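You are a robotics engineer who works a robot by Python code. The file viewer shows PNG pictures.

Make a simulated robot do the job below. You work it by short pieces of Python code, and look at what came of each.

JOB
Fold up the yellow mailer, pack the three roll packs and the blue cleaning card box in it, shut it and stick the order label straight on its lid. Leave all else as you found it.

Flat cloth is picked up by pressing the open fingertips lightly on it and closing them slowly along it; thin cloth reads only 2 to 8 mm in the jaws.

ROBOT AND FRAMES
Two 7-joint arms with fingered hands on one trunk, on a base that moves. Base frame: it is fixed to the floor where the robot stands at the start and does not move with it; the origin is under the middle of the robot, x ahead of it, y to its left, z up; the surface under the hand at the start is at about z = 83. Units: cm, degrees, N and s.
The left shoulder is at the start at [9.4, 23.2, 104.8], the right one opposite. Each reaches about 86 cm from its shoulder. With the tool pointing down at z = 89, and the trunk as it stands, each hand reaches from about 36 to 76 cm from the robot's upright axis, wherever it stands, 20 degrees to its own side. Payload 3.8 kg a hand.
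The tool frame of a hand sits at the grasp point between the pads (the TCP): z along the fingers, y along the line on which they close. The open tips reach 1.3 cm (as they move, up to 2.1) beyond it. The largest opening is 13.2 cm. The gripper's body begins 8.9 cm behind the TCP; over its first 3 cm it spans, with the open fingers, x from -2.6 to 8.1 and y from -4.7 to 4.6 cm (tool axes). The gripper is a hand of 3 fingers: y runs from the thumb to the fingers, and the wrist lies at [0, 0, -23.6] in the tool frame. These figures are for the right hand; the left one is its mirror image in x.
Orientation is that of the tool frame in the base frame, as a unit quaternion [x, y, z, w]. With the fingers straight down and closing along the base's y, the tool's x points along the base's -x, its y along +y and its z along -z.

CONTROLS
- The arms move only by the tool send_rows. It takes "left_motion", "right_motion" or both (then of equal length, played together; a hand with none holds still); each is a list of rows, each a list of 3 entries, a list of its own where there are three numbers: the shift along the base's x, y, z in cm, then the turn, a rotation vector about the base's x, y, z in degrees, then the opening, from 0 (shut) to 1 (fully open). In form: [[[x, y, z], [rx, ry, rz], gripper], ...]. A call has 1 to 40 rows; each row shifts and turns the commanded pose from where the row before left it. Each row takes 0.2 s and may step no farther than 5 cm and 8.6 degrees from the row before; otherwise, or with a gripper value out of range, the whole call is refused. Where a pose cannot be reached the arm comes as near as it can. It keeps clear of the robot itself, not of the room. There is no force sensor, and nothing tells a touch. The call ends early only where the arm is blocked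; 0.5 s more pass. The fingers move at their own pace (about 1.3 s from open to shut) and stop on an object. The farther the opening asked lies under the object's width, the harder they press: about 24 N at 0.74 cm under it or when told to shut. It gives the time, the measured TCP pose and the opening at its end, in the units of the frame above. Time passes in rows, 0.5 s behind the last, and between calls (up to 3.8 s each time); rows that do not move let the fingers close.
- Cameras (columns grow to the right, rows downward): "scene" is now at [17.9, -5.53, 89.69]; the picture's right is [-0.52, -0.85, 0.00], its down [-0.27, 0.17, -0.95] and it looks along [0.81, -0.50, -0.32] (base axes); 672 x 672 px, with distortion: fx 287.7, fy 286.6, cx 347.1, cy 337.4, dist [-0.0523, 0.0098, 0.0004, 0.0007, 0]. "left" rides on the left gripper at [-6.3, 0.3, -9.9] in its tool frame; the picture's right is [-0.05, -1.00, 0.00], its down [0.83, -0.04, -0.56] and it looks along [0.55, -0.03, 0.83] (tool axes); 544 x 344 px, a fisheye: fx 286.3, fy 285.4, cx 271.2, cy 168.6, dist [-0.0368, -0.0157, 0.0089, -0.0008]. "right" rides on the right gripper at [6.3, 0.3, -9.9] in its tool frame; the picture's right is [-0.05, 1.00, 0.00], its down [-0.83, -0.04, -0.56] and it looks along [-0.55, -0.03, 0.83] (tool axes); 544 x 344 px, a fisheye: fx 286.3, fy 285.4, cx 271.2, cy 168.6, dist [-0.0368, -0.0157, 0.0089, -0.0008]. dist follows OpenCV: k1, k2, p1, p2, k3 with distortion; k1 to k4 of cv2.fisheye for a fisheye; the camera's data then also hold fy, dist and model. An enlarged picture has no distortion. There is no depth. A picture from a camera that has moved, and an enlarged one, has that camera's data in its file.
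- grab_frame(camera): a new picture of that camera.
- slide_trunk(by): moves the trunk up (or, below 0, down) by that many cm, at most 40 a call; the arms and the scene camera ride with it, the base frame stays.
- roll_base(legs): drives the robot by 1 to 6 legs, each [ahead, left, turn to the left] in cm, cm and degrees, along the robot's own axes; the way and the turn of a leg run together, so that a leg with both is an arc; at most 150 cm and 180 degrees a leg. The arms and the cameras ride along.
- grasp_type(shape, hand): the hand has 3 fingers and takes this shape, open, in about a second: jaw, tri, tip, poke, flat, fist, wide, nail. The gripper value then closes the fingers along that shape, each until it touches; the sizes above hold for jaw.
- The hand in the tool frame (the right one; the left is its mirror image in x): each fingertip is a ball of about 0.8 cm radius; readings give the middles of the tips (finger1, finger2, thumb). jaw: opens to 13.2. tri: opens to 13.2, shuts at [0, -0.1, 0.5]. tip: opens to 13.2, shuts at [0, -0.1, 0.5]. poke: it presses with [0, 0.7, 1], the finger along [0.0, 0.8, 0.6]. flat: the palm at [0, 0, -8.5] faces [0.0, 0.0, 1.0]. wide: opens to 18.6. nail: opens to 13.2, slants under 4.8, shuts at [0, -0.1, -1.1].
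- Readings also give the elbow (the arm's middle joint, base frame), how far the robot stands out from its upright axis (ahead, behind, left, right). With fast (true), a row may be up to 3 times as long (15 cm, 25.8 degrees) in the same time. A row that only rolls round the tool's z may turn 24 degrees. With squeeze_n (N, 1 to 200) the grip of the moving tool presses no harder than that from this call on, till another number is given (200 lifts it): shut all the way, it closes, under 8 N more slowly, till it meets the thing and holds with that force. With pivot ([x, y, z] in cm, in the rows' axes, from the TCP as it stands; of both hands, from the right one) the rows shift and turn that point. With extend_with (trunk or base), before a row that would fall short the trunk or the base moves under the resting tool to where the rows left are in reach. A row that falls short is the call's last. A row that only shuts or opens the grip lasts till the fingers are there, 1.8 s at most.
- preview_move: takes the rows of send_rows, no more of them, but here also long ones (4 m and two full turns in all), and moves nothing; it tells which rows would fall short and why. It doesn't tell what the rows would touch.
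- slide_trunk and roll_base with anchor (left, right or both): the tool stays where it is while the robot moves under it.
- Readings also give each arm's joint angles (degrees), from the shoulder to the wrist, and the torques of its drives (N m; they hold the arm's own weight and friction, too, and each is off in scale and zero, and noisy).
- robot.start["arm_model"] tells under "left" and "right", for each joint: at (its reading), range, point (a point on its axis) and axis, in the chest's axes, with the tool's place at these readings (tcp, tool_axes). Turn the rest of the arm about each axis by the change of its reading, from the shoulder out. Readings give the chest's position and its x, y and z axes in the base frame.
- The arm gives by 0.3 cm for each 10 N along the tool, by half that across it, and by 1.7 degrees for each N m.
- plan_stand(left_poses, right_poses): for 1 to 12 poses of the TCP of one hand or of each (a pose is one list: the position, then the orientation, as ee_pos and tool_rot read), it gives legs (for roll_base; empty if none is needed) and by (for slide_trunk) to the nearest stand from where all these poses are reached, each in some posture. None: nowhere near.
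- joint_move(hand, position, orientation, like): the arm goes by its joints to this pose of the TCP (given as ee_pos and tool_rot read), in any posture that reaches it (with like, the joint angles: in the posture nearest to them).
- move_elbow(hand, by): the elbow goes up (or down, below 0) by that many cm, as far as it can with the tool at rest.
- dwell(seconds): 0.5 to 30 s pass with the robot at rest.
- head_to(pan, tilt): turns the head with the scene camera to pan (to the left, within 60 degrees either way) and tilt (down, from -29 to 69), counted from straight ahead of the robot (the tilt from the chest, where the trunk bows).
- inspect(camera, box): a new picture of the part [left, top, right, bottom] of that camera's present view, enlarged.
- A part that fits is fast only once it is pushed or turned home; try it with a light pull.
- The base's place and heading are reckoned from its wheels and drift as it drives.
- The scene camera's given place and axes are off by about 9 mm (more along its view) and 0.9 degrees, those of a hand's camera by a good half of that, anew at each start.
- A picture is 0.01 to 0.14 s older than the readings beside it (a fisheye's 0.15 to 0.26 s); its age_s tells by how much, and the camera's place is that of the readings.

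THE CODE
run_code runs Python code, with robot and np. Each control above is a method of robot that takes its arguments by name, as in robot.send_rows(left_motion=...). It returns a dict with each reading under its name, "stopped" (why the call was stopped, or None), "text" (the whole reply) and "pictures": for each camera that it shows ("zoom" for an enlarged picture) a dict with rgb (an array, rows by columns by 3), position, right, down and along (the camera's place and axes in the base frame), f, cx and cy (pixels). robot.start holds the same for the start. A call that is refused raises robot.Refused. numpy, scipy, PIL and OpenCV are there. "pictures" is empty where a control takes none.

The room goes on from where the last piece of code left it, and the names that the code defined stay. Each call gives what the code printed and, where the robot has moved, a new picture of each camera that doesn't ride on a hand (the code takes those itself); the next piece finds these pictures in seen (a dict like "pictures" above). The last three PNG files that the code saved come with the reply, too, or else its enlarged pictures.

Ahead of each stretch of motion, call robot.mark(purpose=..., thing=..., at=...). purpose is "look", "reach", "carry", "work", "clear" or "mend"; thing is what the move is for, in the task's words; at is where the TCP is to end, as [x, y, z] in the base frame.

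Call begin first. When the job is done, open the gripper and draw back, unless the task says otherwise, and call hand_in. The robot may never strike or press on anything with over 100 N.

Request:
begin()

```text
The code runs in /workdir/runs/start0.
t: 0.0
left_ee_pos: [30.44, -0.34, 112.09]
left_tool_rot: [-0.001, 1.0, 0.0, 0.0]
left_grip_width: 13.18
left_shape: jaw
left_fingertips: [[-1.24, 7.38, 0.53], [1.2, 7.28, 0.43], [0.12, -7.52, 0.41]]
left_joint angles: [149.3, 41.9, -53.1, 100.8, -50.1, 112.0, 17.2]
left_joint torques: [12.64, 2.52, 4.61, -1.12, -0.23, 0.03, -0.04]
left_elbow: [36.51, 26.16, 122.72]
right_ee_pos: [29.65, -32.49, 103.73]
right_tool_rot: [0.0, 1.0, 0.0, 0.0]
right_grip_width: 13.19
right_shape: jaw
right_fingertips: [[1.2, 7.41, 0.48], [-1.26, 7.37, 0.5], [0.02, -7.51, 0.36]]
right_joint angles: [29.2, 108.5, 48.7, 123.6, 132.9, -115.2, -30.4]
right_joint torques: [3.48, 9.75, 3.75, -3.14, -0.04, 0.0, -0.13]
right_elbow: [14.62, -54.02, 112.89]
trunk travel left (down, up): [-33.2, 14.9]
robot x, y, heading: [0.13, 0.17, -0.2]
stands out: [43.6, 28.2, 32.3, 60.9]
chest position: [4.97, -0.05, 103.17]
chest axes: [[0.8621, 0.0, -0.5067], [0.0, 1.0, 0.0], [0.5067, 0.0, 0.8621]]
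head pan, tilt: [-31.6, 18.4]
at 0 s; pictures: scene
```

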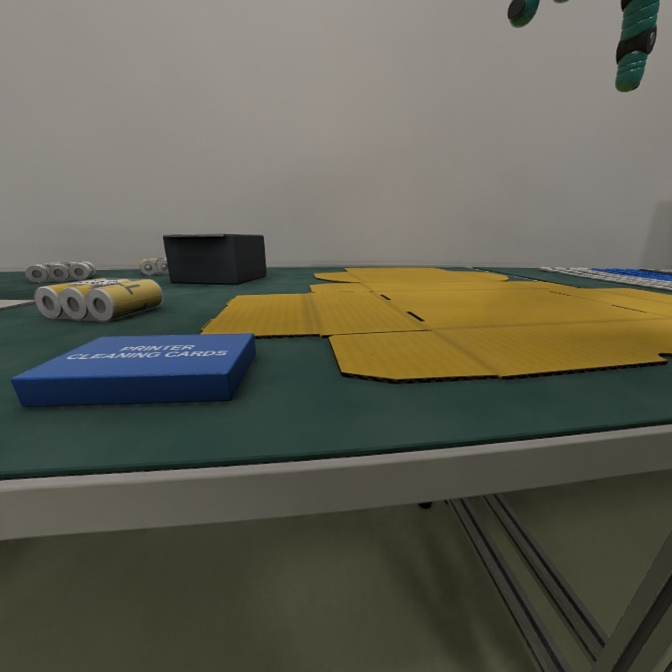

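```python
import json
from PIL import Image
for k,v in robot.start.items():
    if k not in('pictures','text'): print(k, v)
print(robot.start['pictures'].keys())
for k,v in robot.start['pictures']['scene'].items():
    if k!='rgb': print(k,v)
for c in ['left','right']:
    r=robot.grab_frame(camera=c)
    p=r['pictures'][c]
    print({k:v for k,v in p.items() if k!='rgb'})
    Image.fromarray(p['rgb']).resize((1088,688),Image.LANCZOS).save(f'{c}0.png')
print([m for m in dir(robot) if not m.startswith('_')])
```

```text
stopped None
t 0.0
left_ee_pos [30.44, -0.34, 112.09]
left_tool_rot [-0.001, 1.0, 0.0, 0.0]
left_grip_width 13.18
left_shape jaw
left_fingertips [[-1.24, 7.38, 0.53], [1.2, 7.28, 0.43], [0.12, -7.52, 0.41]]
left_joint angles [149.3, 41.9, -53.1, 100.8, -50.1, 112.0, 17.2]
left_joint torques [12.64, 2.52, 4.61, -1.12, -0.23, 0.03, -0.04]
left_elbow [36.51, 26.16, 122.72]
right_ee_pos [29.65, -32.49, 103.73]
right_tool_rot [0.0, 1.0, 0.0, 0.0]
right_grip_width 13.19
right_shape jaw
right_fingertips [[1.2, 7.41, 0.48], [-1.26, 7.37, 0.5], [0.02, -7.51, 0.36]]
right_joint angles [29.2, 108.5, 48.7, 123.6, 132.9, -115.2, -30.4]
right_joint torques [3.48, 9.75, 3.75, -3.14, -0.04, 0.0, -0.13]
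right_elbow [14.62, -54.02, 112.89]
trunk travel left (down, up) [-33.2, 14.9]
robot x, y, heading [0.13, 0.17, -0.2]
stands out [43.6, 28.2, 32.3, 60.9]
chest position [4.97, -0.05, 103.17]
chest axes [[0.8621, 0.0, -0.5067], [0.0, 1.0, 0.0], [0.5067, 0.0, 0.8621]]
head pan, tilt [-31.6, 18.4]
arm_model {'left': {'at': [149.29, 41.88, -53.13, 100.77, -50.08, 111.96, 17.2], 'range': [[-66.0, 170.0], [-23.0, 147.0], [-147.0, 147.0], [2.0, 144.0], [-164.0, 164.0], [-115.0, 115.0], [-172.0, 172.0]], 'point': [[2.0, 17.39, 0.0], [3.04, 23.17, 3.62], [7.53, 24.8, 12.04], [16.98, 26.02, 32.71], [14.08, 17.59, 37.18], [5.47, -0.34, 40.89], [8.25, -0.34, 36.15]], 'axis': [[0.0, -0.9553, -0.2955], [-0.8598, -0.1509, 0.4879], [-0.464, -0.1683, -0.8697], [0.8158, -0.4637, -0.3455], [0.4258, 0.886, -0.1837], [0.8236, -0.2955, 0.4841], [-0.5066, 0.0002, 0.8622]], 'slides': [False, False, False, False, False, False, False], 'tcp': [17.44, -0.34, 20.52], 'tool_axes': [[-0.8622, -0.0002, -0.5066], [-0.0001, 1.0, -0.0002], [0.5066, -0.0002, -0.8622]]}, 'right': {'at': [29.23, 108.51, 48.74, 123.64, 132.87, -115.17, -30.42], 'range': [[-66.0, 170.0], [-23.0, 147.0], [-147.0, 147.0], [2.0, 144.0], [-164.0, 164.0], [-115.0, 115.0], [-172.0, 172.0]], 'point': [[2.0, -17.39, 0.0], [3.0, -24.21, 0.25], [2.89, -33.39, 3.29], [3.25, -53.91, 13.14], [5.28, -48.32, 21.14], [8.92, -32.53, 33.27], [11.7, -32.53, 28.53]], 'axis': [[0.0, -0.9553, 0.2955], [-0.8727, -0.1443, -0.4665], [-0.0113, -0.9491, 0.3147], [-0.978, 0.0761, 0.1945], [0.1798, 0.7802, 0.5991], [0.7432, -0.5068, 0.4369], [0.5068, 0.0001, -0.862]], 'slides': [False, False, False, False, False, False, False], 'tcp': [20.9, -32.53, 12.89], 'tool_axes': [[-0.862, 0.0006, -0.5068], [0.0005, 1.0, 0.0004], [0.5068, 0.0001, -0.862]]}}
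dict_keys(['scene', 'right', 'left'])
position [17.9  -5.53 89.69]
right [-0.5243 -0.8515  0.    ]
down [-0.2686  0.1654 -0.9489]
along [ 0.808  -0.4975 -0.3155]
f 287.7
cx 347.1
cy 337.4
fy 286.6
dist [-0.0523  0.0098  0.0004  0.0007  0.    ]
model radial
age_s 0.047
{'position': array([3.6790e+01, 6.0000e-02, 1.2165e+02]), 'right': array([ 5.210e-02, -9.986e-01, -4.000e-04]), 'down': array([-0.8302, -0.0436,  0.5558]), 'along': array([-0.555 , -0.0286, -0.8313]), 'f': 286.3, 'cx': 271.2, 'cy': 168.6, 'fy': 285.4, 'dist': array([-0.0368, -0.0157,  0.0089, -0.0008]), 'model': 'fisheye', 'age_s': 0.222}
{'position': array([ 23.25, -32.18, 113.64]), 'right': array([5.290e-02, 9.986e-01, 5.000e-04]), 'down': array([ 0.8312, -0.0443,  0.5543]), 'along': array([ 0.5536, -0.0289, -0.8323]), 'f': 286.3, 'cx': 271.2, 'cy': 168.6, 'fy': 285.4, 'dist': array([-0.0368, -0.0157,  0.0089, -0.0008]), 'model': 'fisheye', 'age_s': 0.173}
['Refused', 'start']
at 0 s; pictures: left0.png, right0.png
```

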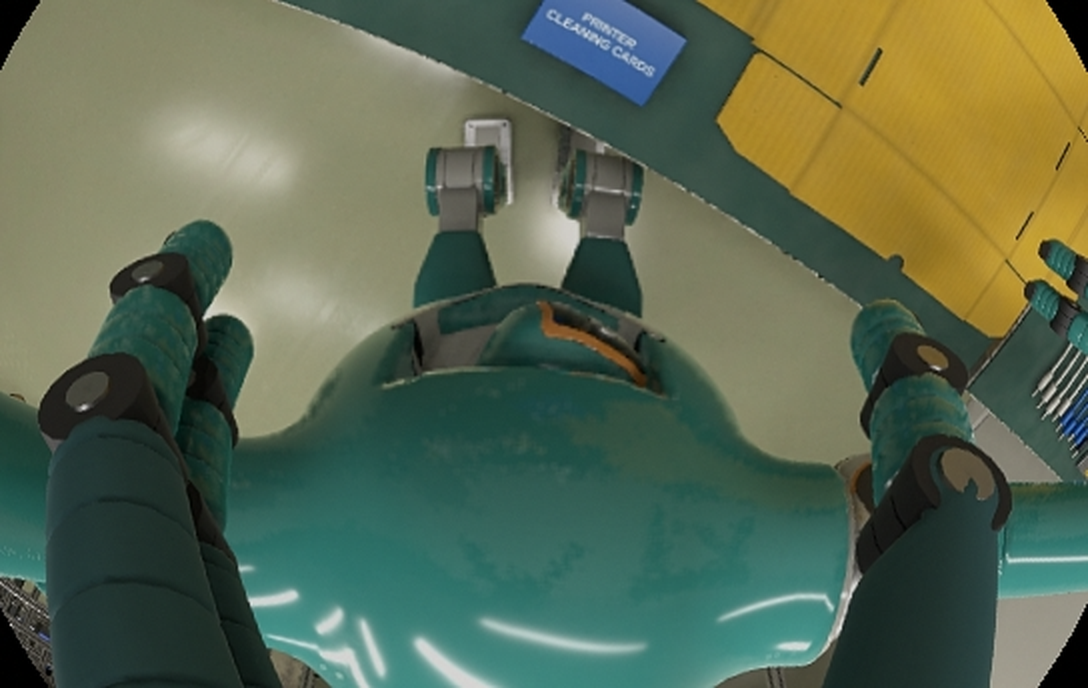

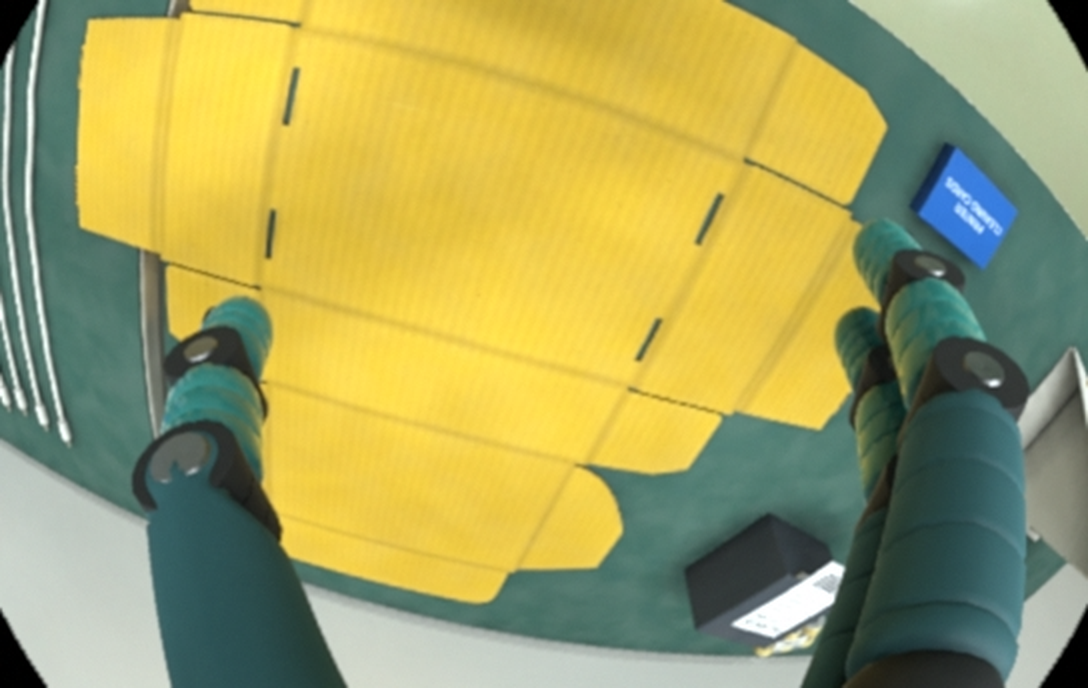

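```python
import cv2, pickle
from scipy.spatial.transform import Rotation as Rot
np.set_printoptions(precision=2,suppress=True,linewidth=150)
def cam(p):
    R=np.array([p['right'],p['down'],p['along']],float)
    return np.array(p['position'],float),R
def proj(p,P):
    P=np.asarray(P,float); sh=P.shape[:-1]
    c,R=cam(p); Q=(P.reshape(-1,3)-c)@R.T
    fx=p['f']; fy=p.get('fy',fx); d=p.get('dist',None); m=p.get('model',None)
    if m=='fisheye':
        r=np.hypot(Q[:,0],Q[:,1])+1e-12; th=np.arctan2(r,Q[:,2])
        td=th*(1+d[0]*th**2+d[1]*th**4+d[2]*th**6+d[3]*th**8)
        u=Q[:,0]/r*td; v=Q[:,1]/r*td
        bad=th>1.45
    else:
        z=np.maximum(Q[:,2],1e-6); x=Q[:,0]/z; y=Q[:,1]/z; r2=x*x+y*y
        bad=(Q[:,2]<=0)|(r2>4)
        if d is not None and len(d)>=5:
            k=1+d[0]*r2+d[1]*r2**2+d[4]*r2**3
            u=x*k+2*d[2]*x*y+d[3]*(r2+2*x*x); v=y*k+d[2]*(r2+2*y*y)+2*d[3]*x*y
        else: u,v=x,y
    out=np.stack([u*fx+p['cx'],v*fy+p['cy']],-1); out[bad]=-1e4
    return out.reshape(sh+(2,))
def ray(p,uv):
    uv=np.asarray(uv,float).reshape(-1,2)
    fx=p['f']; fy=p.get('fy',fx); d=p.get('dist',None); m=p.get('model',None)
    u=(uv[:,0]-p['cx'])/fx; v=(uv[:,1]-p['cy'])/fy
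    if m=='fisheye':
        td=np.hypot(u,v)+1e-12; th=td.copy()
        for _ in range(30): th=td/(1+d[0]*th**2+d[1]*th**4+d[2]*th**6+d[3]*th**8)
        Q=np.stack([u/td*np.sin(th),v/td*np.sin(th),np.cos(th)],-1)
    else:
        x,y=u.copy(),v.copy()
        if d is not None and len(d)>=5:
            for _ in range(30):
                r2=x*x+y*y;k=1+d[0]*r2+d[1]*r2**2+d[4]*r2**3
                x=(u-2*d[2]*x*y-d[3]*(r2+2*x*x))/k; y=(v-d[2]*(r2+2*y*y)-2*d[3]*x*y)/k
        Q=np.stack([x,y,np.ones_like(x)],-1); Q/=np.linalg.norm(Q,axis=1,keepdims=True)
    c,R=cam(p); return c,Q@R
def hit(p,uv,z):
    c,D=ray(p,uv); t=(z-c[2])/D[:,2]; return c+D*t[:,None]
def tri(obs):
    A=np.zeros((3,3));b=np.zeros(3);L=[]
    for p,uv in obs:
        c,D=ray(p,uv);d=D[0];M=np.eye(3)-np.outer(d,d);A+=M;b+=M@c;L.append((c,M))
    X=np.linalg.solve(A,b); return X,[round(float(np.linalg.norm(M@(X-c))),2) for c,M in L]
def ortho(p,z,x0,x1,y0,y1,s=10,ang=0,org=(0,0),grid=5):
    # image up = +x(frame), image left = +y(frame)
    xs=np.arange(x1,x0,-1/s); ys=np.arange(y1,y0,-1/s)
    X,Y=np.meshgrid(xs,ys,indexing='ij'); a=np.radians(ang)
    P=np.stack([org[0]+X*np.cos(a)-Y*np.sin(a),org[1]+X*np.sin(a)+Y*np.cos(a),np.full_like(X,z)],-1)
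    uv=proj(p,P).astype(np.float32)
    im=cv2.remap(np.ascontiguousarray(p['rgb']),uv[...,0],uv[...,1],cv2.INTER_CUBIC)
    if grid:
        ov=im.copy()
        for x in range(int(np.ceil(x0/grid))*grid,int(x1)+1,grid):
            r=int(round((x1-x)*s)); cv2.line(ov,(0,r),(im.shape[1],r),(255,0,255),1)
        for y in range(int(np.ceil(y0/grid))*grid,int(y1)+1,grid):
            c=int(round((y1-y)*s)); cv2.line(ov,(c,0),(c,im.shape[0]),(255,0,255),1)
        im=cv2.addWeighted(ov,0.3,im,0.7,0)
        for x in range(int(np.ceil(x0/grid))*grid,int(x1)+1,grid):
            cv2.putText(im,str(x),(2,int((x1-x)*s)-2),0,0.4,(255,255,255),1)
        for y in range(int(np.ceil(y0/grid))*grid,int(y1)+1,grid):
            cv2.putText(im,str(y),(int((y1-y)*s)+2,12),0,0.4,(255,255,255),1)
    return im
def save(im,n): Image.fromarray(im).save(n+'.png')
def grab(c): return robot.grab_frame(camera=c)['pictures'][c]
pr0=grab('right');pl0=grab('left');ps0=grab('scene')
save(ortho(pr0,83.3,0,90,-80,20,10),'o_r')
save(ortho(pl0,83.3,0,90,-80,20,10),'o_l')
save(ortho(ps0,83.3,0,90,-80,20,10),'o_s')
```

```text
at 0 s; pictures: o_r.png, o_l.png, o_s.png
```

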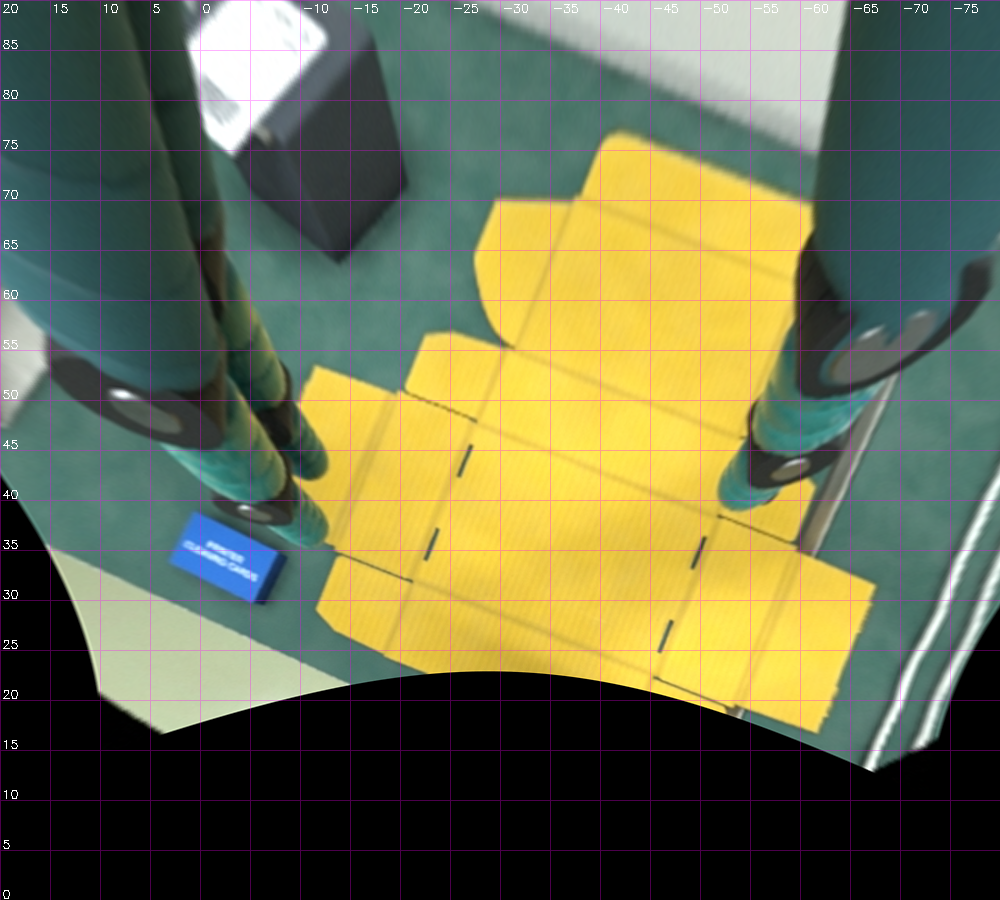

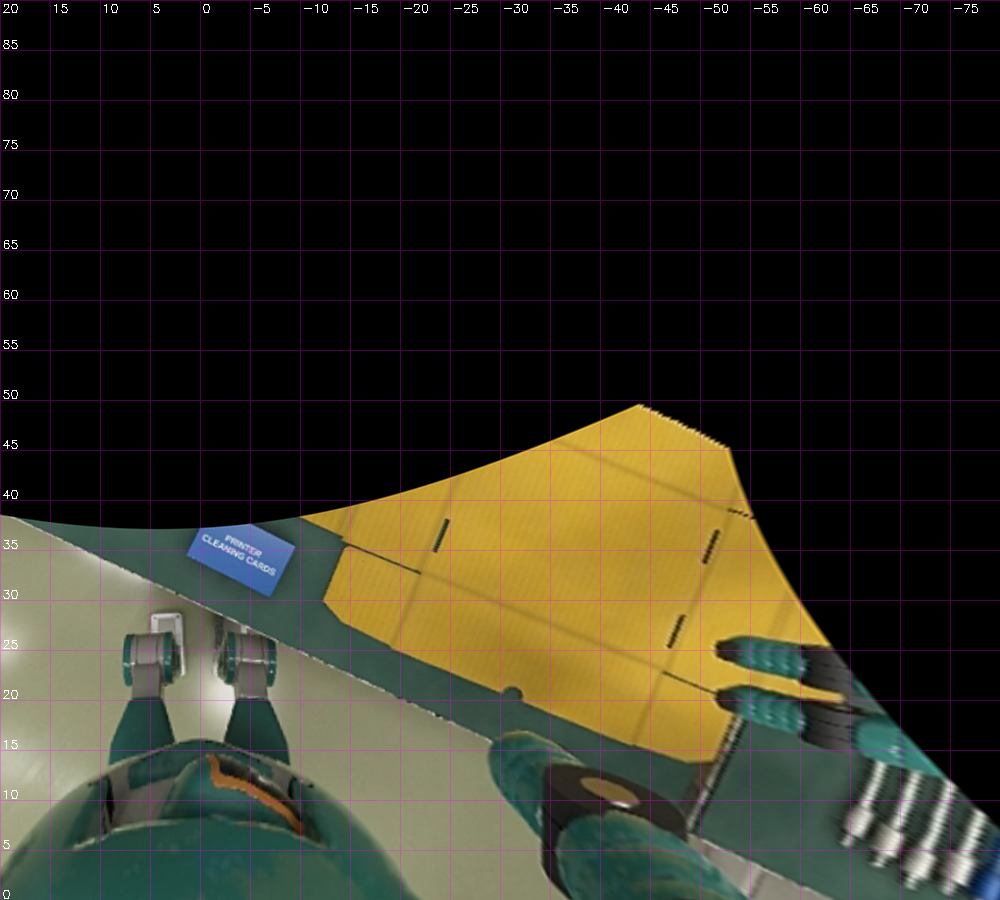

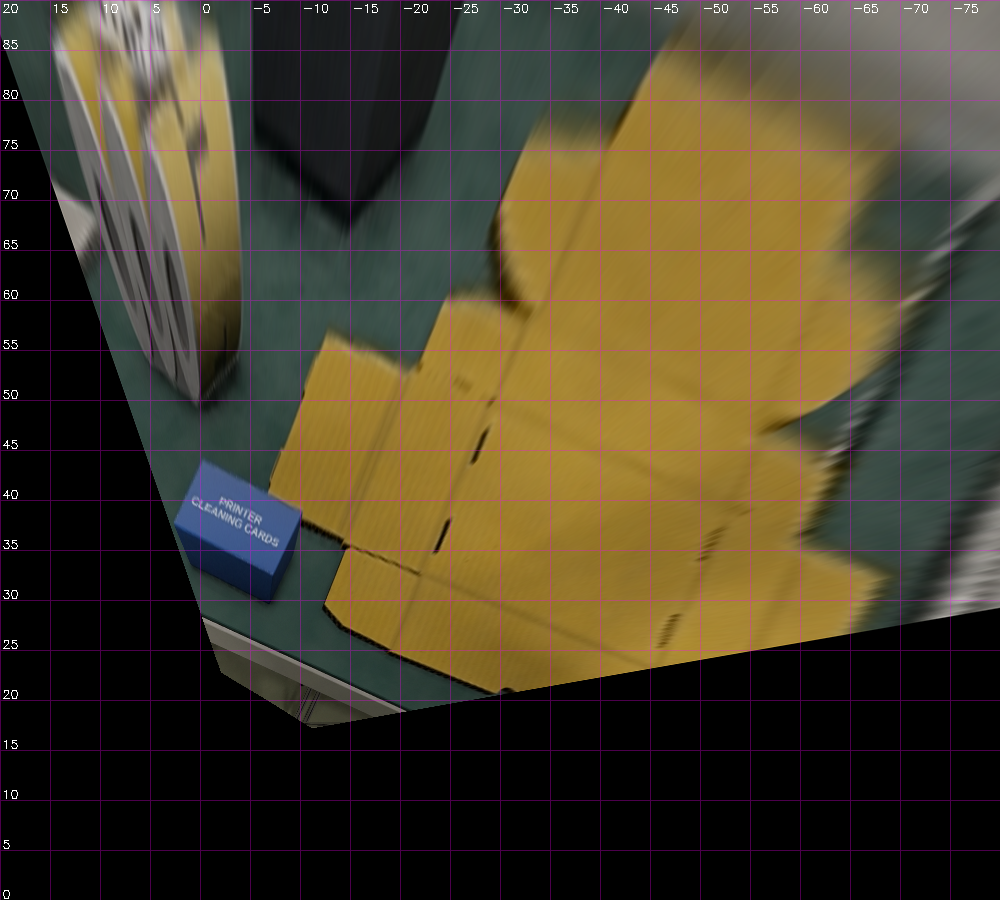

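```python
def zoom(c,box,n=None):
    p=robot.inspect(camera=c,box=box)['pictures']['zoom']
    if n: save(p['rgb'],n)
    return p
z1=zoom('scene',[0,200,200,400],'z1')
z2=zoom('scene',[140,200,340,400],'z2')
z3=zoom('scene',[472,200,672,400],'z3')
print(z1['rgb'].shape,{k:v for k,v in z1.items() if k!='rgb'})
```

```text
(672, 672, 3) {'position': array([17.9 , -5.53, 89.69]), 'right': array([-0.52, -0.85,  0.  ]), 'down': array([-0.27,  0.17, -0.95]), 'along': array([ 0.81, -0.5 , -0.32]), 'f': 867.0, 'cx': 1122.1, 'cy': 458.4, 'age_s': 0.047}
at 0 s; pictures: z1.png, z2.png, z3.png
```

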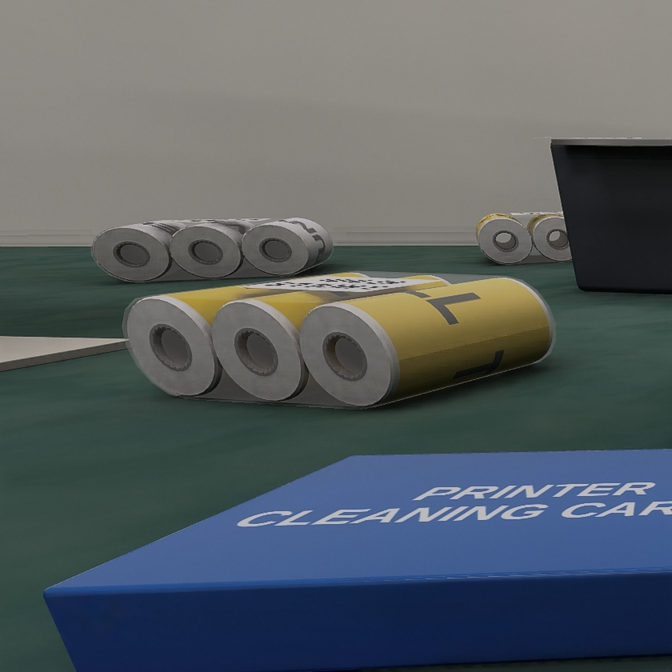

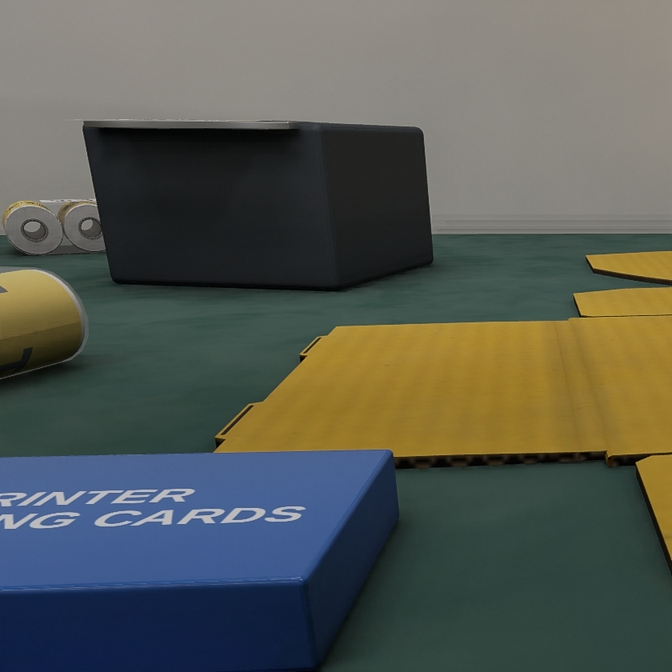

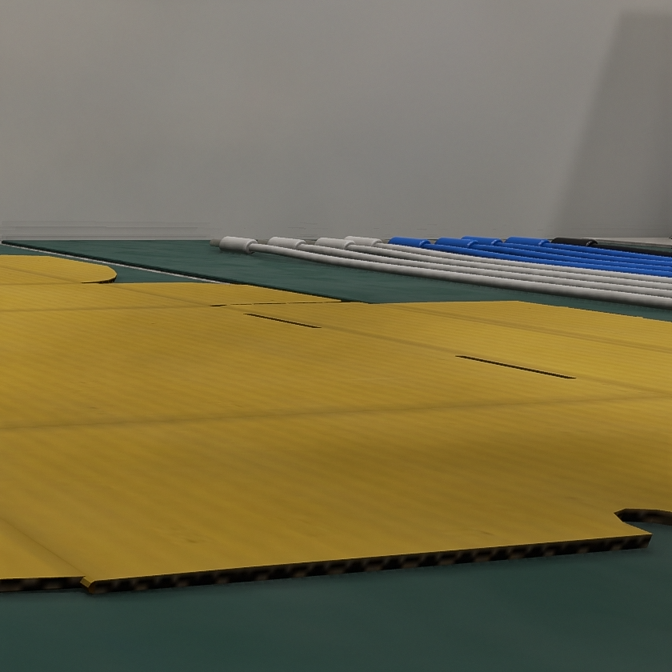

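```python
robot.mark(purpose='look',thing='the yellow mailer and the things to pack',at=[30,-32,118])
r=robot.slide_trunk(by=14.5)
print(r['text'])
r=robot.head_to(pan=-20,tilt=25)
print(r['text'])
ps1=grab('scene')
print({k:v for k,v in ps1.items() if k!='rgb'})
```

```text
t: 2.4
left_ee_pos: [30.73, -0.39, 126.32]
left_tool_rot: [-0.001, 1.0, -0.001, -0.001]
left_grip_width: 13.18
left_shape: jaw
left_fingertips: [[-1.24, 7.38, 0.53], [1.2, 7.28, 0.43], [0.12, -7.52, 0.41]]
left_joint angles: [120.7, 36.1, -49.9, 93.0, -59.3, 115.0, 6.5]
left_joint torques: [13.95, 4.3, 5.43, -0.59, -0.09, 0.07, 0.05]
left_elbow: [30.83, 26.14, 136.06]
right_ee_pos: [29.7, -32.62, 118.04]
right_tool_rot: [0.002, 1.0, -0.001, -0.004]
right_grip_width: 13.19
right_shape: jaw
right_fingertips: [[1.2, 7.41, 0.48], [-1.26, 7.37, 0.5], [0.02, -7.51, 0.36]]
right_joint angles: [7.6, 128.7, 24.9, 114.8, 134.6, -92.0, -53.2]
right_joint torques: [5.17, 7.68, 4.39, -3.73, -0.16, -0.07, -0.13]
right_elbow: [4.83, -48.63, 138.78]
trunk travel left (down, up): [-47.7, 0.4]
robot x, y, heading: [0.14, 0.17, -0.2]
stands out: [39.4, 28.0, 32.8, 56.6]
chest position: [-1.17, -0.02, 118.16]
chest axes: [[0.9901, 0.0001, -0.1405], [-0.0001, 1.0, 0.0], [0.1405, 0.0, 0.9901]]
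head pan, tilt: [-31.6, 18.4]
t: 3.5
left_ee_pos: [30.45, -0.28, 126.4]
left_tool_rot: [-0.001, 1.0, 0.0, -0.001]
left_grip_width: 13.18
left_shape: jaw
left_fingertips: [[-1.24, 7.38, 0.53], [1.2, 7.28, 0.43], [0.12, -7.52, 0.41]]
left_joint angles: [120.9, 36.1, -49.8, 92.9, -59.1, 115.2, 6.5]
left_joint torques: [14.14, 4.33, 5.2, -0.49, -0.2, 0.04, 0.0]
left_elbow: [31.02, 26.11, 136.08]
right_ee_pos: [29.54, -32.58, 118.15]
right_tool_rot: [0.001, 1.0, 0.0, -0.001]
right_grip_width: 13.19
right_shape: jaw
right_fingertips: [[1.2, 7.41, 0.48], [-1.26, 7.37, 0.5], [0.02, -7.51, 0.36]]
right_joint angles: [8.0, 128.4, 24.9, 114.9, 134.4, -92.1, -53.0]
right_joint torques: [5.49, 7.53, 4.06, -3.98, 0.0, -0.02, -0.13]
right_elbow: [4.63, -49.1, 138.98]
trunk travel left (down, up): [-47.7, 0.4]
robot x, y, heading: [0.13, 0.17, -0.2]
stands out: [39.2, 28.0, 32.8, 56.7]
chest position: [-1.41, 0.01, 118.02]
chest axes: [[0.9903, 0.0, -0.1388], [0.0, 1.0, 0.0], [0.1388, 0.0, 0.9903]]
head pan, tilt: [-19.9, 25.0]
{'position': array([ 20.57,  -3.54, 106.62]), 'right': array([-0.34, -0.94,  0.  ]), 'down': array([-0.4 ,  0.14, -0.91]), 'along': array([ 0.85, -0.31, -0.42]), 'f': 287.7, 'cx': 347.1, 'cy': 337.4, 'fy': 286.6, 'dist': array([-0.05,  0.01,  0.  ,  0.  ,  0.  ]), 'model': 'radial', 'age_s': 0.036}
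at 3 s; pictures: scene
```

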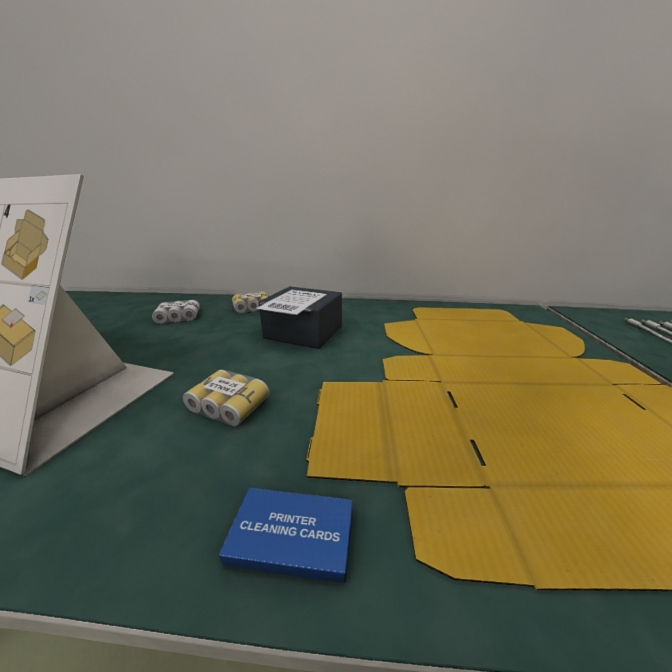

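```python
za=zoom('scene',[140,270,360,440],'z1')
robot.mark(purpose='look',thing='the instruction card',at=[30,-32,118])
r=robot.head_to(pan=25,tilt=20)
ps2=grab('scene')
```

```text
at 5 s; pictures: scene, z1.png
```

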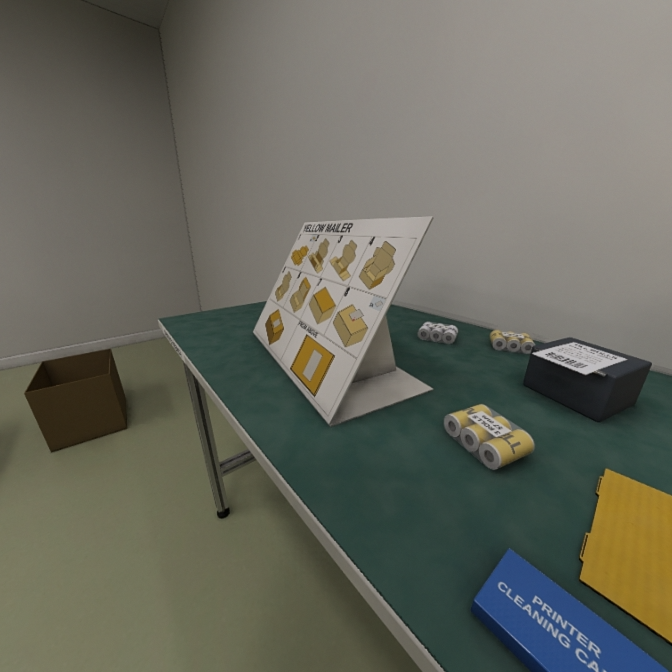

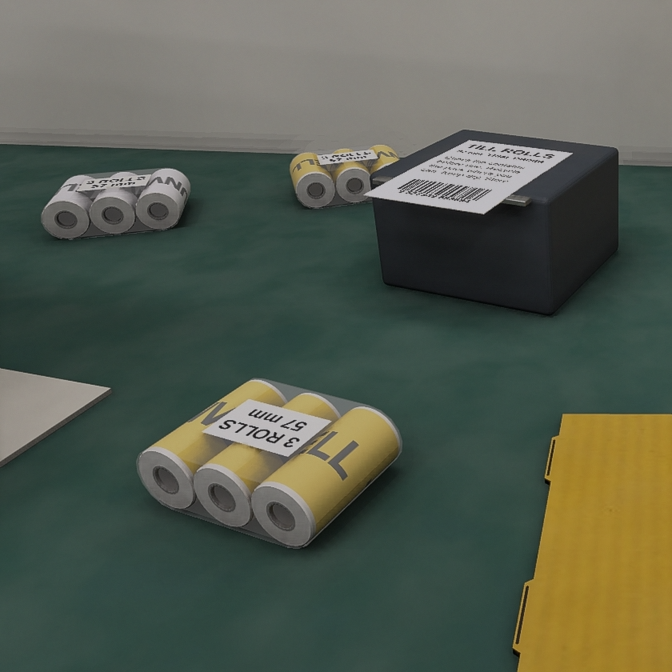

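```python
zc=zoom('scene',[240,205,450,430],'z1')
print(zc['rgb'].shape)
# rectified using several zooms
c,D=ray(ps2,[[304,222],[433,216],[331,423],[252,330]])
zs=[zoom('scene',b) for b in ([270,215,380,325],[330,215,440,325],[250,270,360,380],[300,280,410,390],[280,320,390,430])]
# plane by homography from undistorted directions
cc,Rc=cam(ps2); Q=D@Rc.T; q=(Q[:,:2]/Q[:,2:]).astype(np.float32)
W,H=1400,900
Hm=cv2.getPerspectiveTransform(np.float32([[0,0],[W,0],[W,H],[0,H]]),q)
U,V=np.meshgrid(np.arange(W),np.arange(H)); h=np.stack([U,V,np.ones_like(U)],-1)@Hm.T
P=cc+ (h/h[...,2:])@Rc*40
out=np.zeros((H,W,3),np.uint8)
for p in [zc]+zs:
    uv=proj(p,P).astype(np.float32); hh,ww=p['rgb'].shape[:2]
    m=(uv[...,0]>1)&(uv[...,0]<ww-2)&(uv[...,1]>1)&(uv[...,1]<hh-2)
    im=cv2.remap(p['rgb'],uv[...,0],uv[...,1],cv2.INTER_CUBIC); out[m]=im[m]
save(out,'card')
```

```text
(672, 672, 3)
at 5 s; pictures: z1.png, card.png
```

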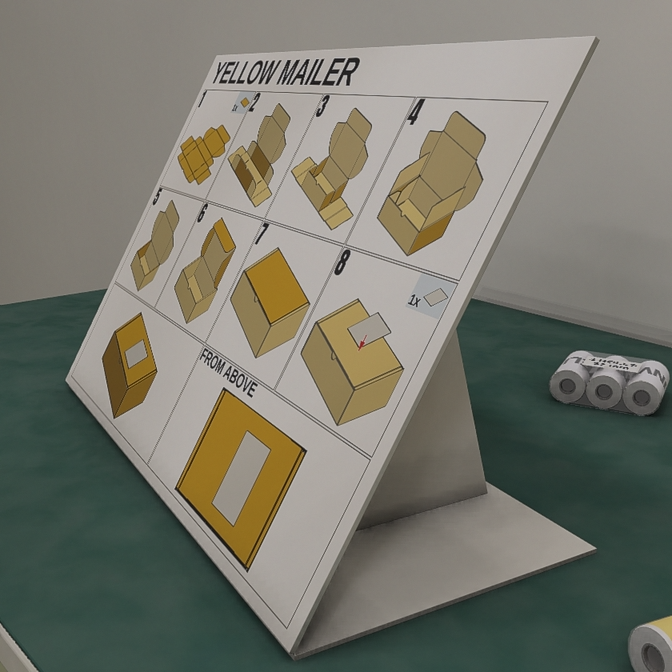

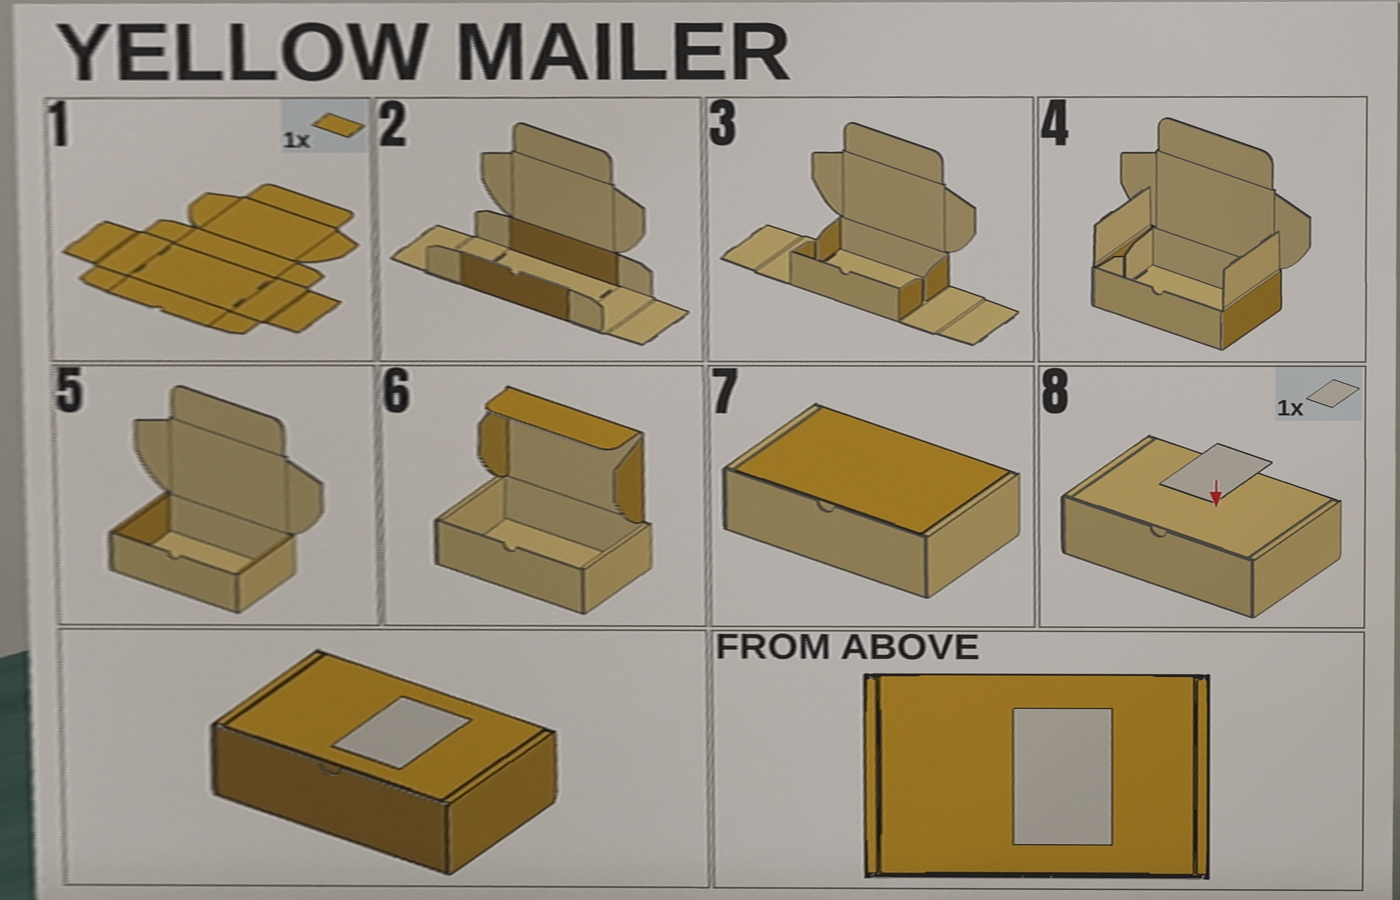

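```python
pr1=grab('right');pl1=grab('left')
save(ortho(pr1,83.3,20,100,-60,40,10,ang=-20),'o_r')
save(ortho(pl1,83.3,20,100,-60,40,10,ang=-20),'o_l')
save(ortho(ps1,83.3,20,100,-60,40,10,ang=-20),'o_s')
```

```text
at 5 s; pictures: o_r.png, o_l.png, o_s.png
```

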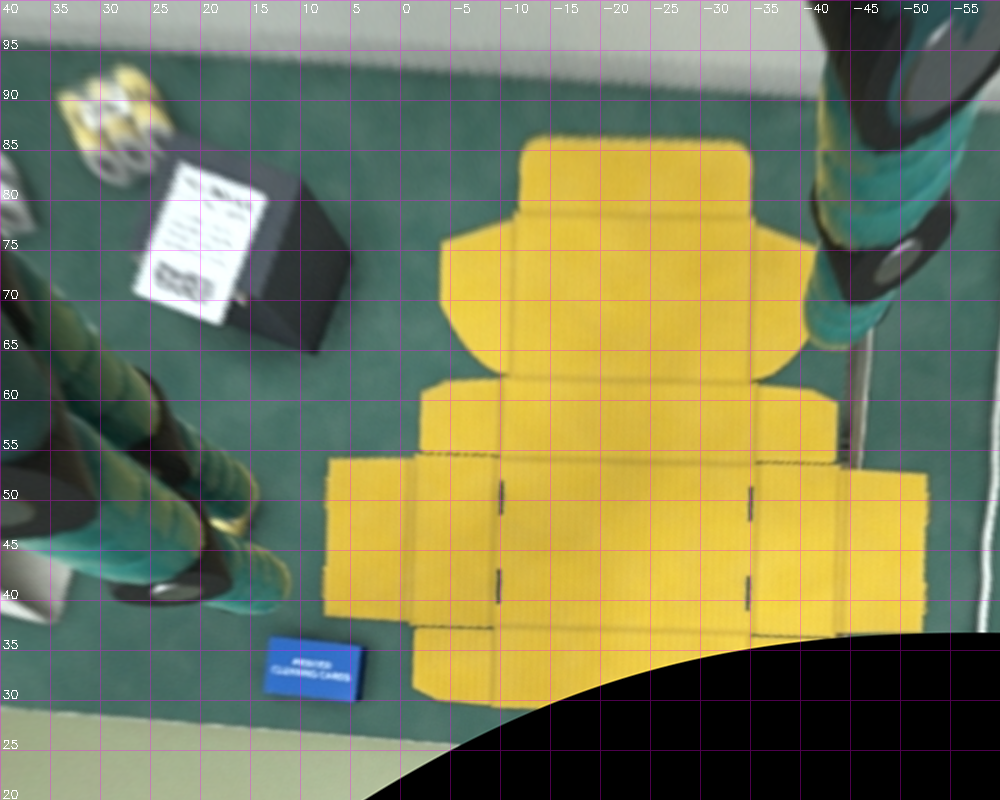

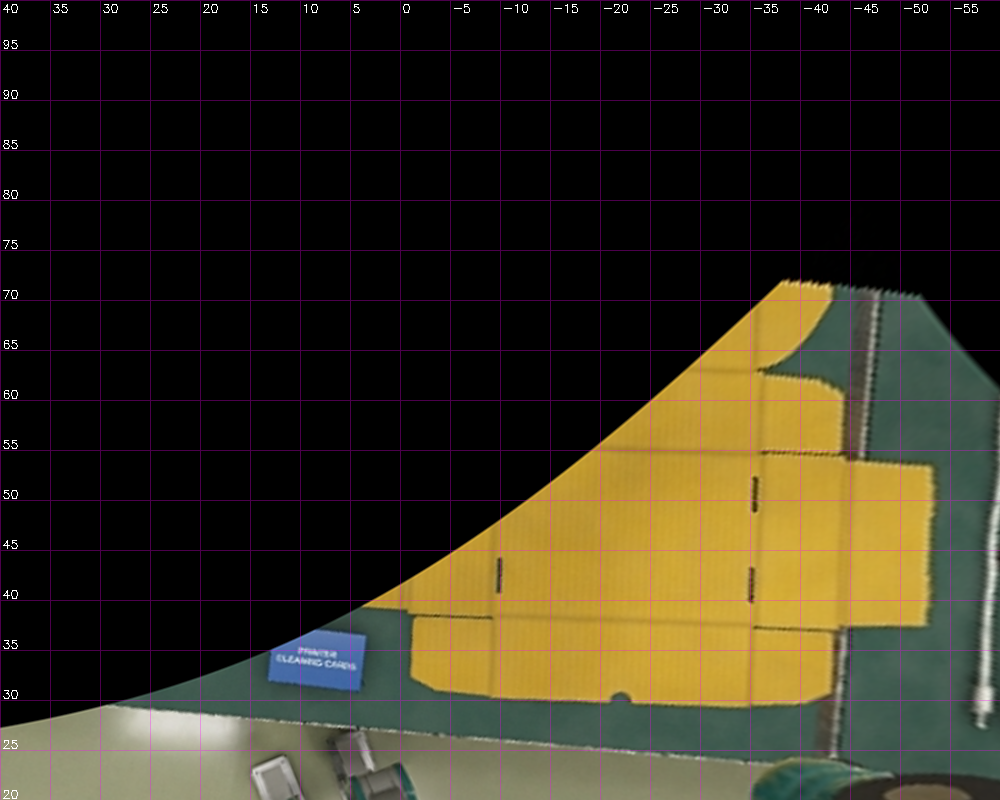

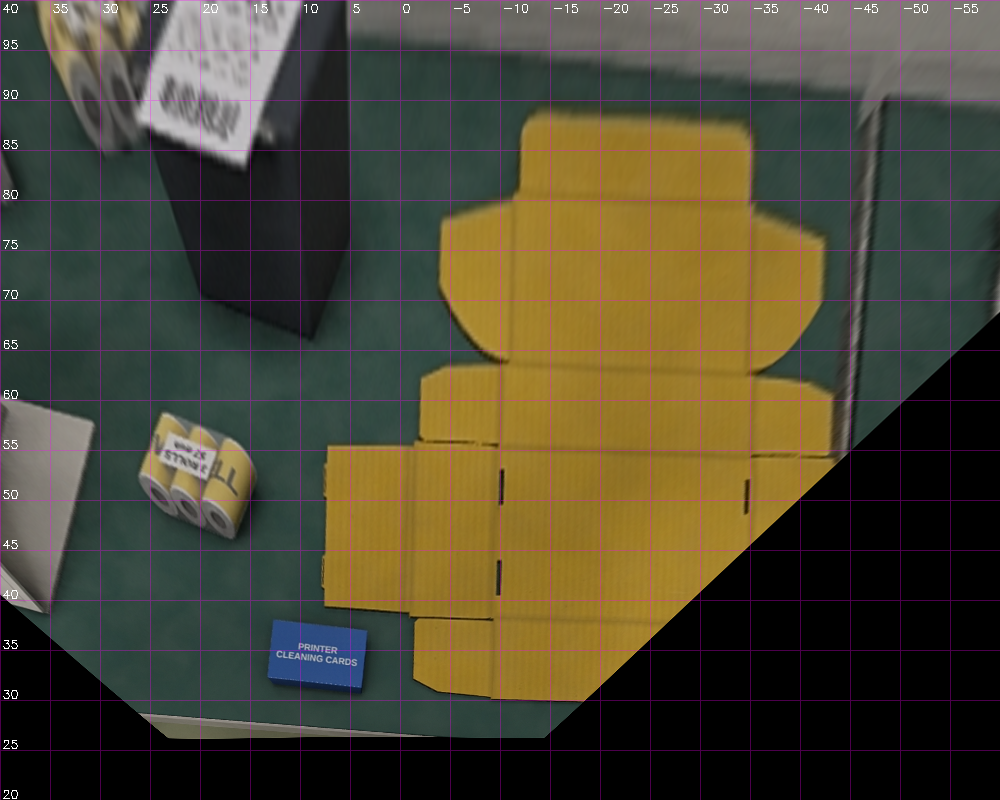

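```python
AM=robot.start['arm_model']
def fk(hand,q,full=False):
    m=AM[hand]; R=np.eye(3); t=np.zeros(3); pts=[]
    for i in range(7):
        p=np.array(m['point'][i]); a=np.array(m['axis'][i]); a=a/np.linalg.norm(a)
        pts.append((R@p+t,R@a))
        Ri=Rot.from_rotvec(a*np.radians(q[i]-m['at'][i])).as_matrix()
        t=R@(p-Ri@p)+t; R=R@Ri
    P=R@np.array(m['tcp'])+t; A=R@np.array(m['tool_axes']).T
    return (P,A,pts) if full else (P,A)
st=r
def chest(s): return np.array(s['chest position']),np.array(s['chest axes']).T
for h in ['left','right']:
    c,C=chest(st); P,A=fk(h,st[h+'_joint angles'])
    print(c+C@P, st[h+'_ee_pos'], Rot.from_matrix(C@A).as_quat(), st[h+'_tool_rot'])
pv=robot.preview_move(right_motion=[[[0,15,-33],[0,0,0],1]])
print(pv)
zr=zoom('right',[130,0,450,200],'z1')
zl=zoom('left',[330,0,544,170],'z2')
```

```text
[ 30.51  -0.3  126.43] [30.43, -0.28, 126.45] [-0.  1. -0. -0.] [-0.001, 1.0, -0.001, 0.0]
[ 29.57 -32.58 118.13] [29.52, -32.58, 118.19] [ 0.  1.  0. -0.] [0.001, 1.0, 0.0, -0.001]
{'stopped': None, 'text': 'right hand would fall short: row 1 (row 1: joint 1, 2 at its end (1 is at the shoulder); short by 5.8 cm and 0.0 degrees; another posture of the arm reaches the last pose; with extend_with the robot looks for a place from which the rows are in reach)\nright fingertips at the last pose, as now bent (base frame): [[28.3, -10.1, 84.7], [30.7, -10.1, 84.7], [29.5, -25.0, 84.8]]', 'right hand would fall short': 'row 1 (row 1: joint 1, 2 at its end (1 is at the shoulder); short by 5.8 cm and 0.0 degrees; another posture of the arm reaches the last pose; with extend_with the robot looks for a place from which the rows are in reach)', 'right fingertips at the last pose, as now bent (base frame)': [[28.3, -10.1, 84.7], [30.7, -10.1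, 84.7], [29.5, -25.0, 84.8]], 'pictures': {}}
at 5 s; pictures: scene, z1.png, z2.png
```

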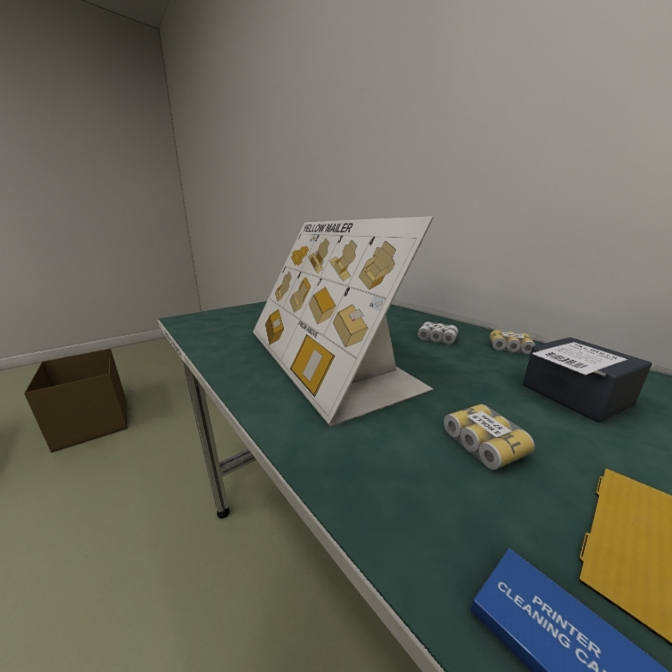

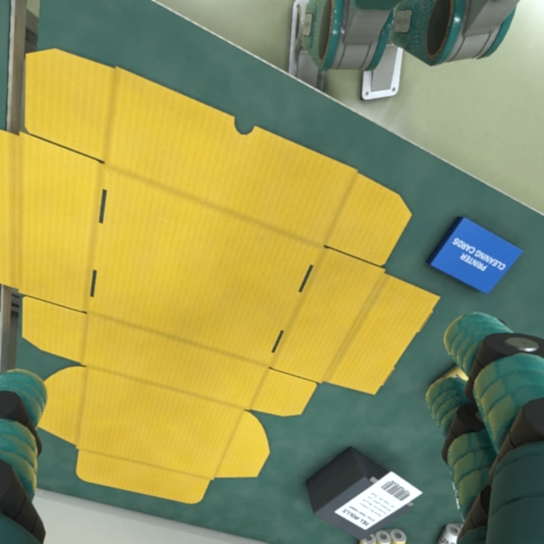

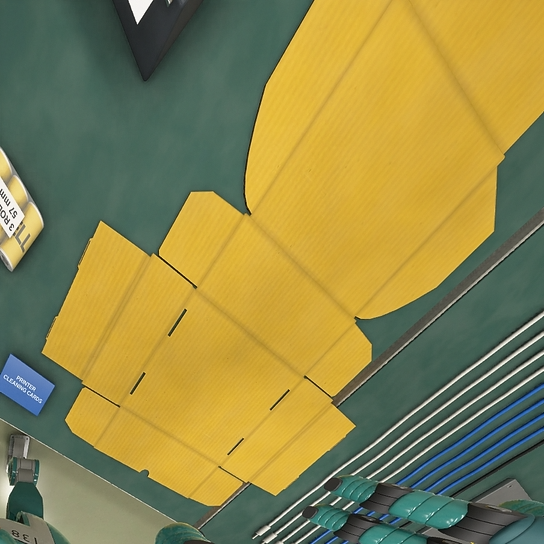

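```python
from scipy.optimize import least_squares
def Rm(rv): return Rot.from_rotvec(np.radians(rv)).as_matrix()
def Rx(a): return Rm([a,0,0])
def Ry(a): return Rm([0,a,0])
def Rz(a): return Rm([0,0,a])
DOWN=np.diag([-1.,1,-1])
def jac(hand,q):
    P,A,pts=fk(hand,q,True)
    J=np.zeros((6,7))
    for i,(p,a) in enumerate(pts):
        J[:3,i]=np.cross(a,P-p); J[3:,i]=a*20
    return P,A,J*np.pi/180,pts
def ik(hand,Pc,Ac,q0,marg=2,it=80):
    lo,hi=np.array(AM[hand]['range']).T; lo=lo+marg; hi=hi-marg
    q=np.clip(np.array(q0,float),lo,hi)
    for k in range(it):
        P,A,J,_=jac(hand,q)
        e=np.r_[Pc-P,20*Rot.from_matrix(Ac@A.T).as_rotvec()]
        if np.linalg.norm(e)<0.02: break
        free=np.ones(7,bool)
        for _ in range(4):
            Jf=J*free; dq=Jf.T@np.linalg.solve(Jf@Jf.T+1e-3*np.eye(6),e)
            b=((q<=lo+1e-6)&(dq<0))|((q>=hi-1e-6)&(dq>0))
            if not b.any(): break
            free&=~b
        m=np.abs(dq).max()
        if m>15: dq*=15/m
        q=np.clip(q+dq,lo,hi)
    return q,np.linalg.norm(e)
rng=np.random.default_rng(0)
cT=np.array([-1.54,0,118.0]); CT=Ry(8)
def sols(hand,P,A,n=12,c=cT,C=CT):
    lo,hi=np.array(AM[hand]['range']).T; out=[]
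    for k in range(n):
        q,e=ik(hand,C.T@(np.array(P)-c),C.T@A,rng.uniform(lo,hi),it=50)
        if e<0.1:
            el=c+C@fk(hand,q,True)[2][3][0]
            out.append((q,el,np.minimum(q-lo,hi-q).min()))
    return out
for x in [28,36,45,55,62]:
  for y in [-30,-10,5]:
    S=sols('right',[x,y,85],DOWN@Rz(0),n=10)
    S.sort(key=lambda s:-s[2])
    print(x,y,len(S),*( (np.round(S[0][0]),np.round(S[0][1]),round(S[0][2])) if S else ()))
```

```text
28 -30 4 [ 31.  80. -39. 136.  72. -84. -29.] [ 11. -55. 112.] 8
28 -10 2 [ 64.  46. -68. 132.  68. -95.   6.] [ 28. -40. 107.] 12
28 5 2 [  69.   17.  -68.  112.   64. -102.   11.] [ 31. -24. 104.] 13
36 -30 2 [ 118.   69. -143.  120.   93.  -37.  -30.] [ 24. -44. 132.] 4
36 -10 2 [ 118.   39. -128.  116.   97.  -39.   -2.] [ 32. -29. 132.] 19
36 5 3 [ 75.  20. -68.  98.  69. -95.  -1.] [ 33. -25. 107.] 20
45 -30 4 [  53.   63.  -48.  100. -105.   89.  134.] [ 22. -49. 110.] 26
45 -10 3 [ 64.  37. -54.  96.  66. -98. -26.] [ 30. -36. 106.] 17
45 5 4 [ 75.  15. -60.  77.  64. -96. -19.] [ 33. -22. 107.] 19
55 -30 6 [  91.   56. -101.   72.  -75.   65.  120.] [ 30. -41. 121.] 46
55 -10 1 [  97.   34. -101.   67.  105.  -66.  -41.] [ 35. -29. 120.] 46
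55 5 4 [ 85.   4. -59.  38.  67. -87. -43.] [ 33. -15. 111.] 27
62 -30 7 [ 80.  39. -70.  38.  86. -81. -76.] [ 33. -34. 114.] 34
62 -10 4 [  96.   16. -112.   26.  -55.   72.  114.] [ 35. -20. 116.] 24
62 5 0
at 5 s; pictures: none, as the robot has not moved
```

```python
zr2=zoom('right',[150,0,330,100]); zl2=zoom('left',[380,0,544,130])
ORG=(35.8,-37.0); ANG=-21.5
save(ortho(zr,83.3,-20,45,-35,35,14,ang=ANG,org=ORG),'o_r')
save(ortho(zl,83.3,-20,45,-35,35,14,ang=ANG,org=ORG),'o_l')
save(ortho(ps1,83.3,-20,45,-35,35,14,ang=ANG,org=ORG),'o_s')
```

```text
at 5 s; pictures: o_r.png, o_l.png, o_s.png
```

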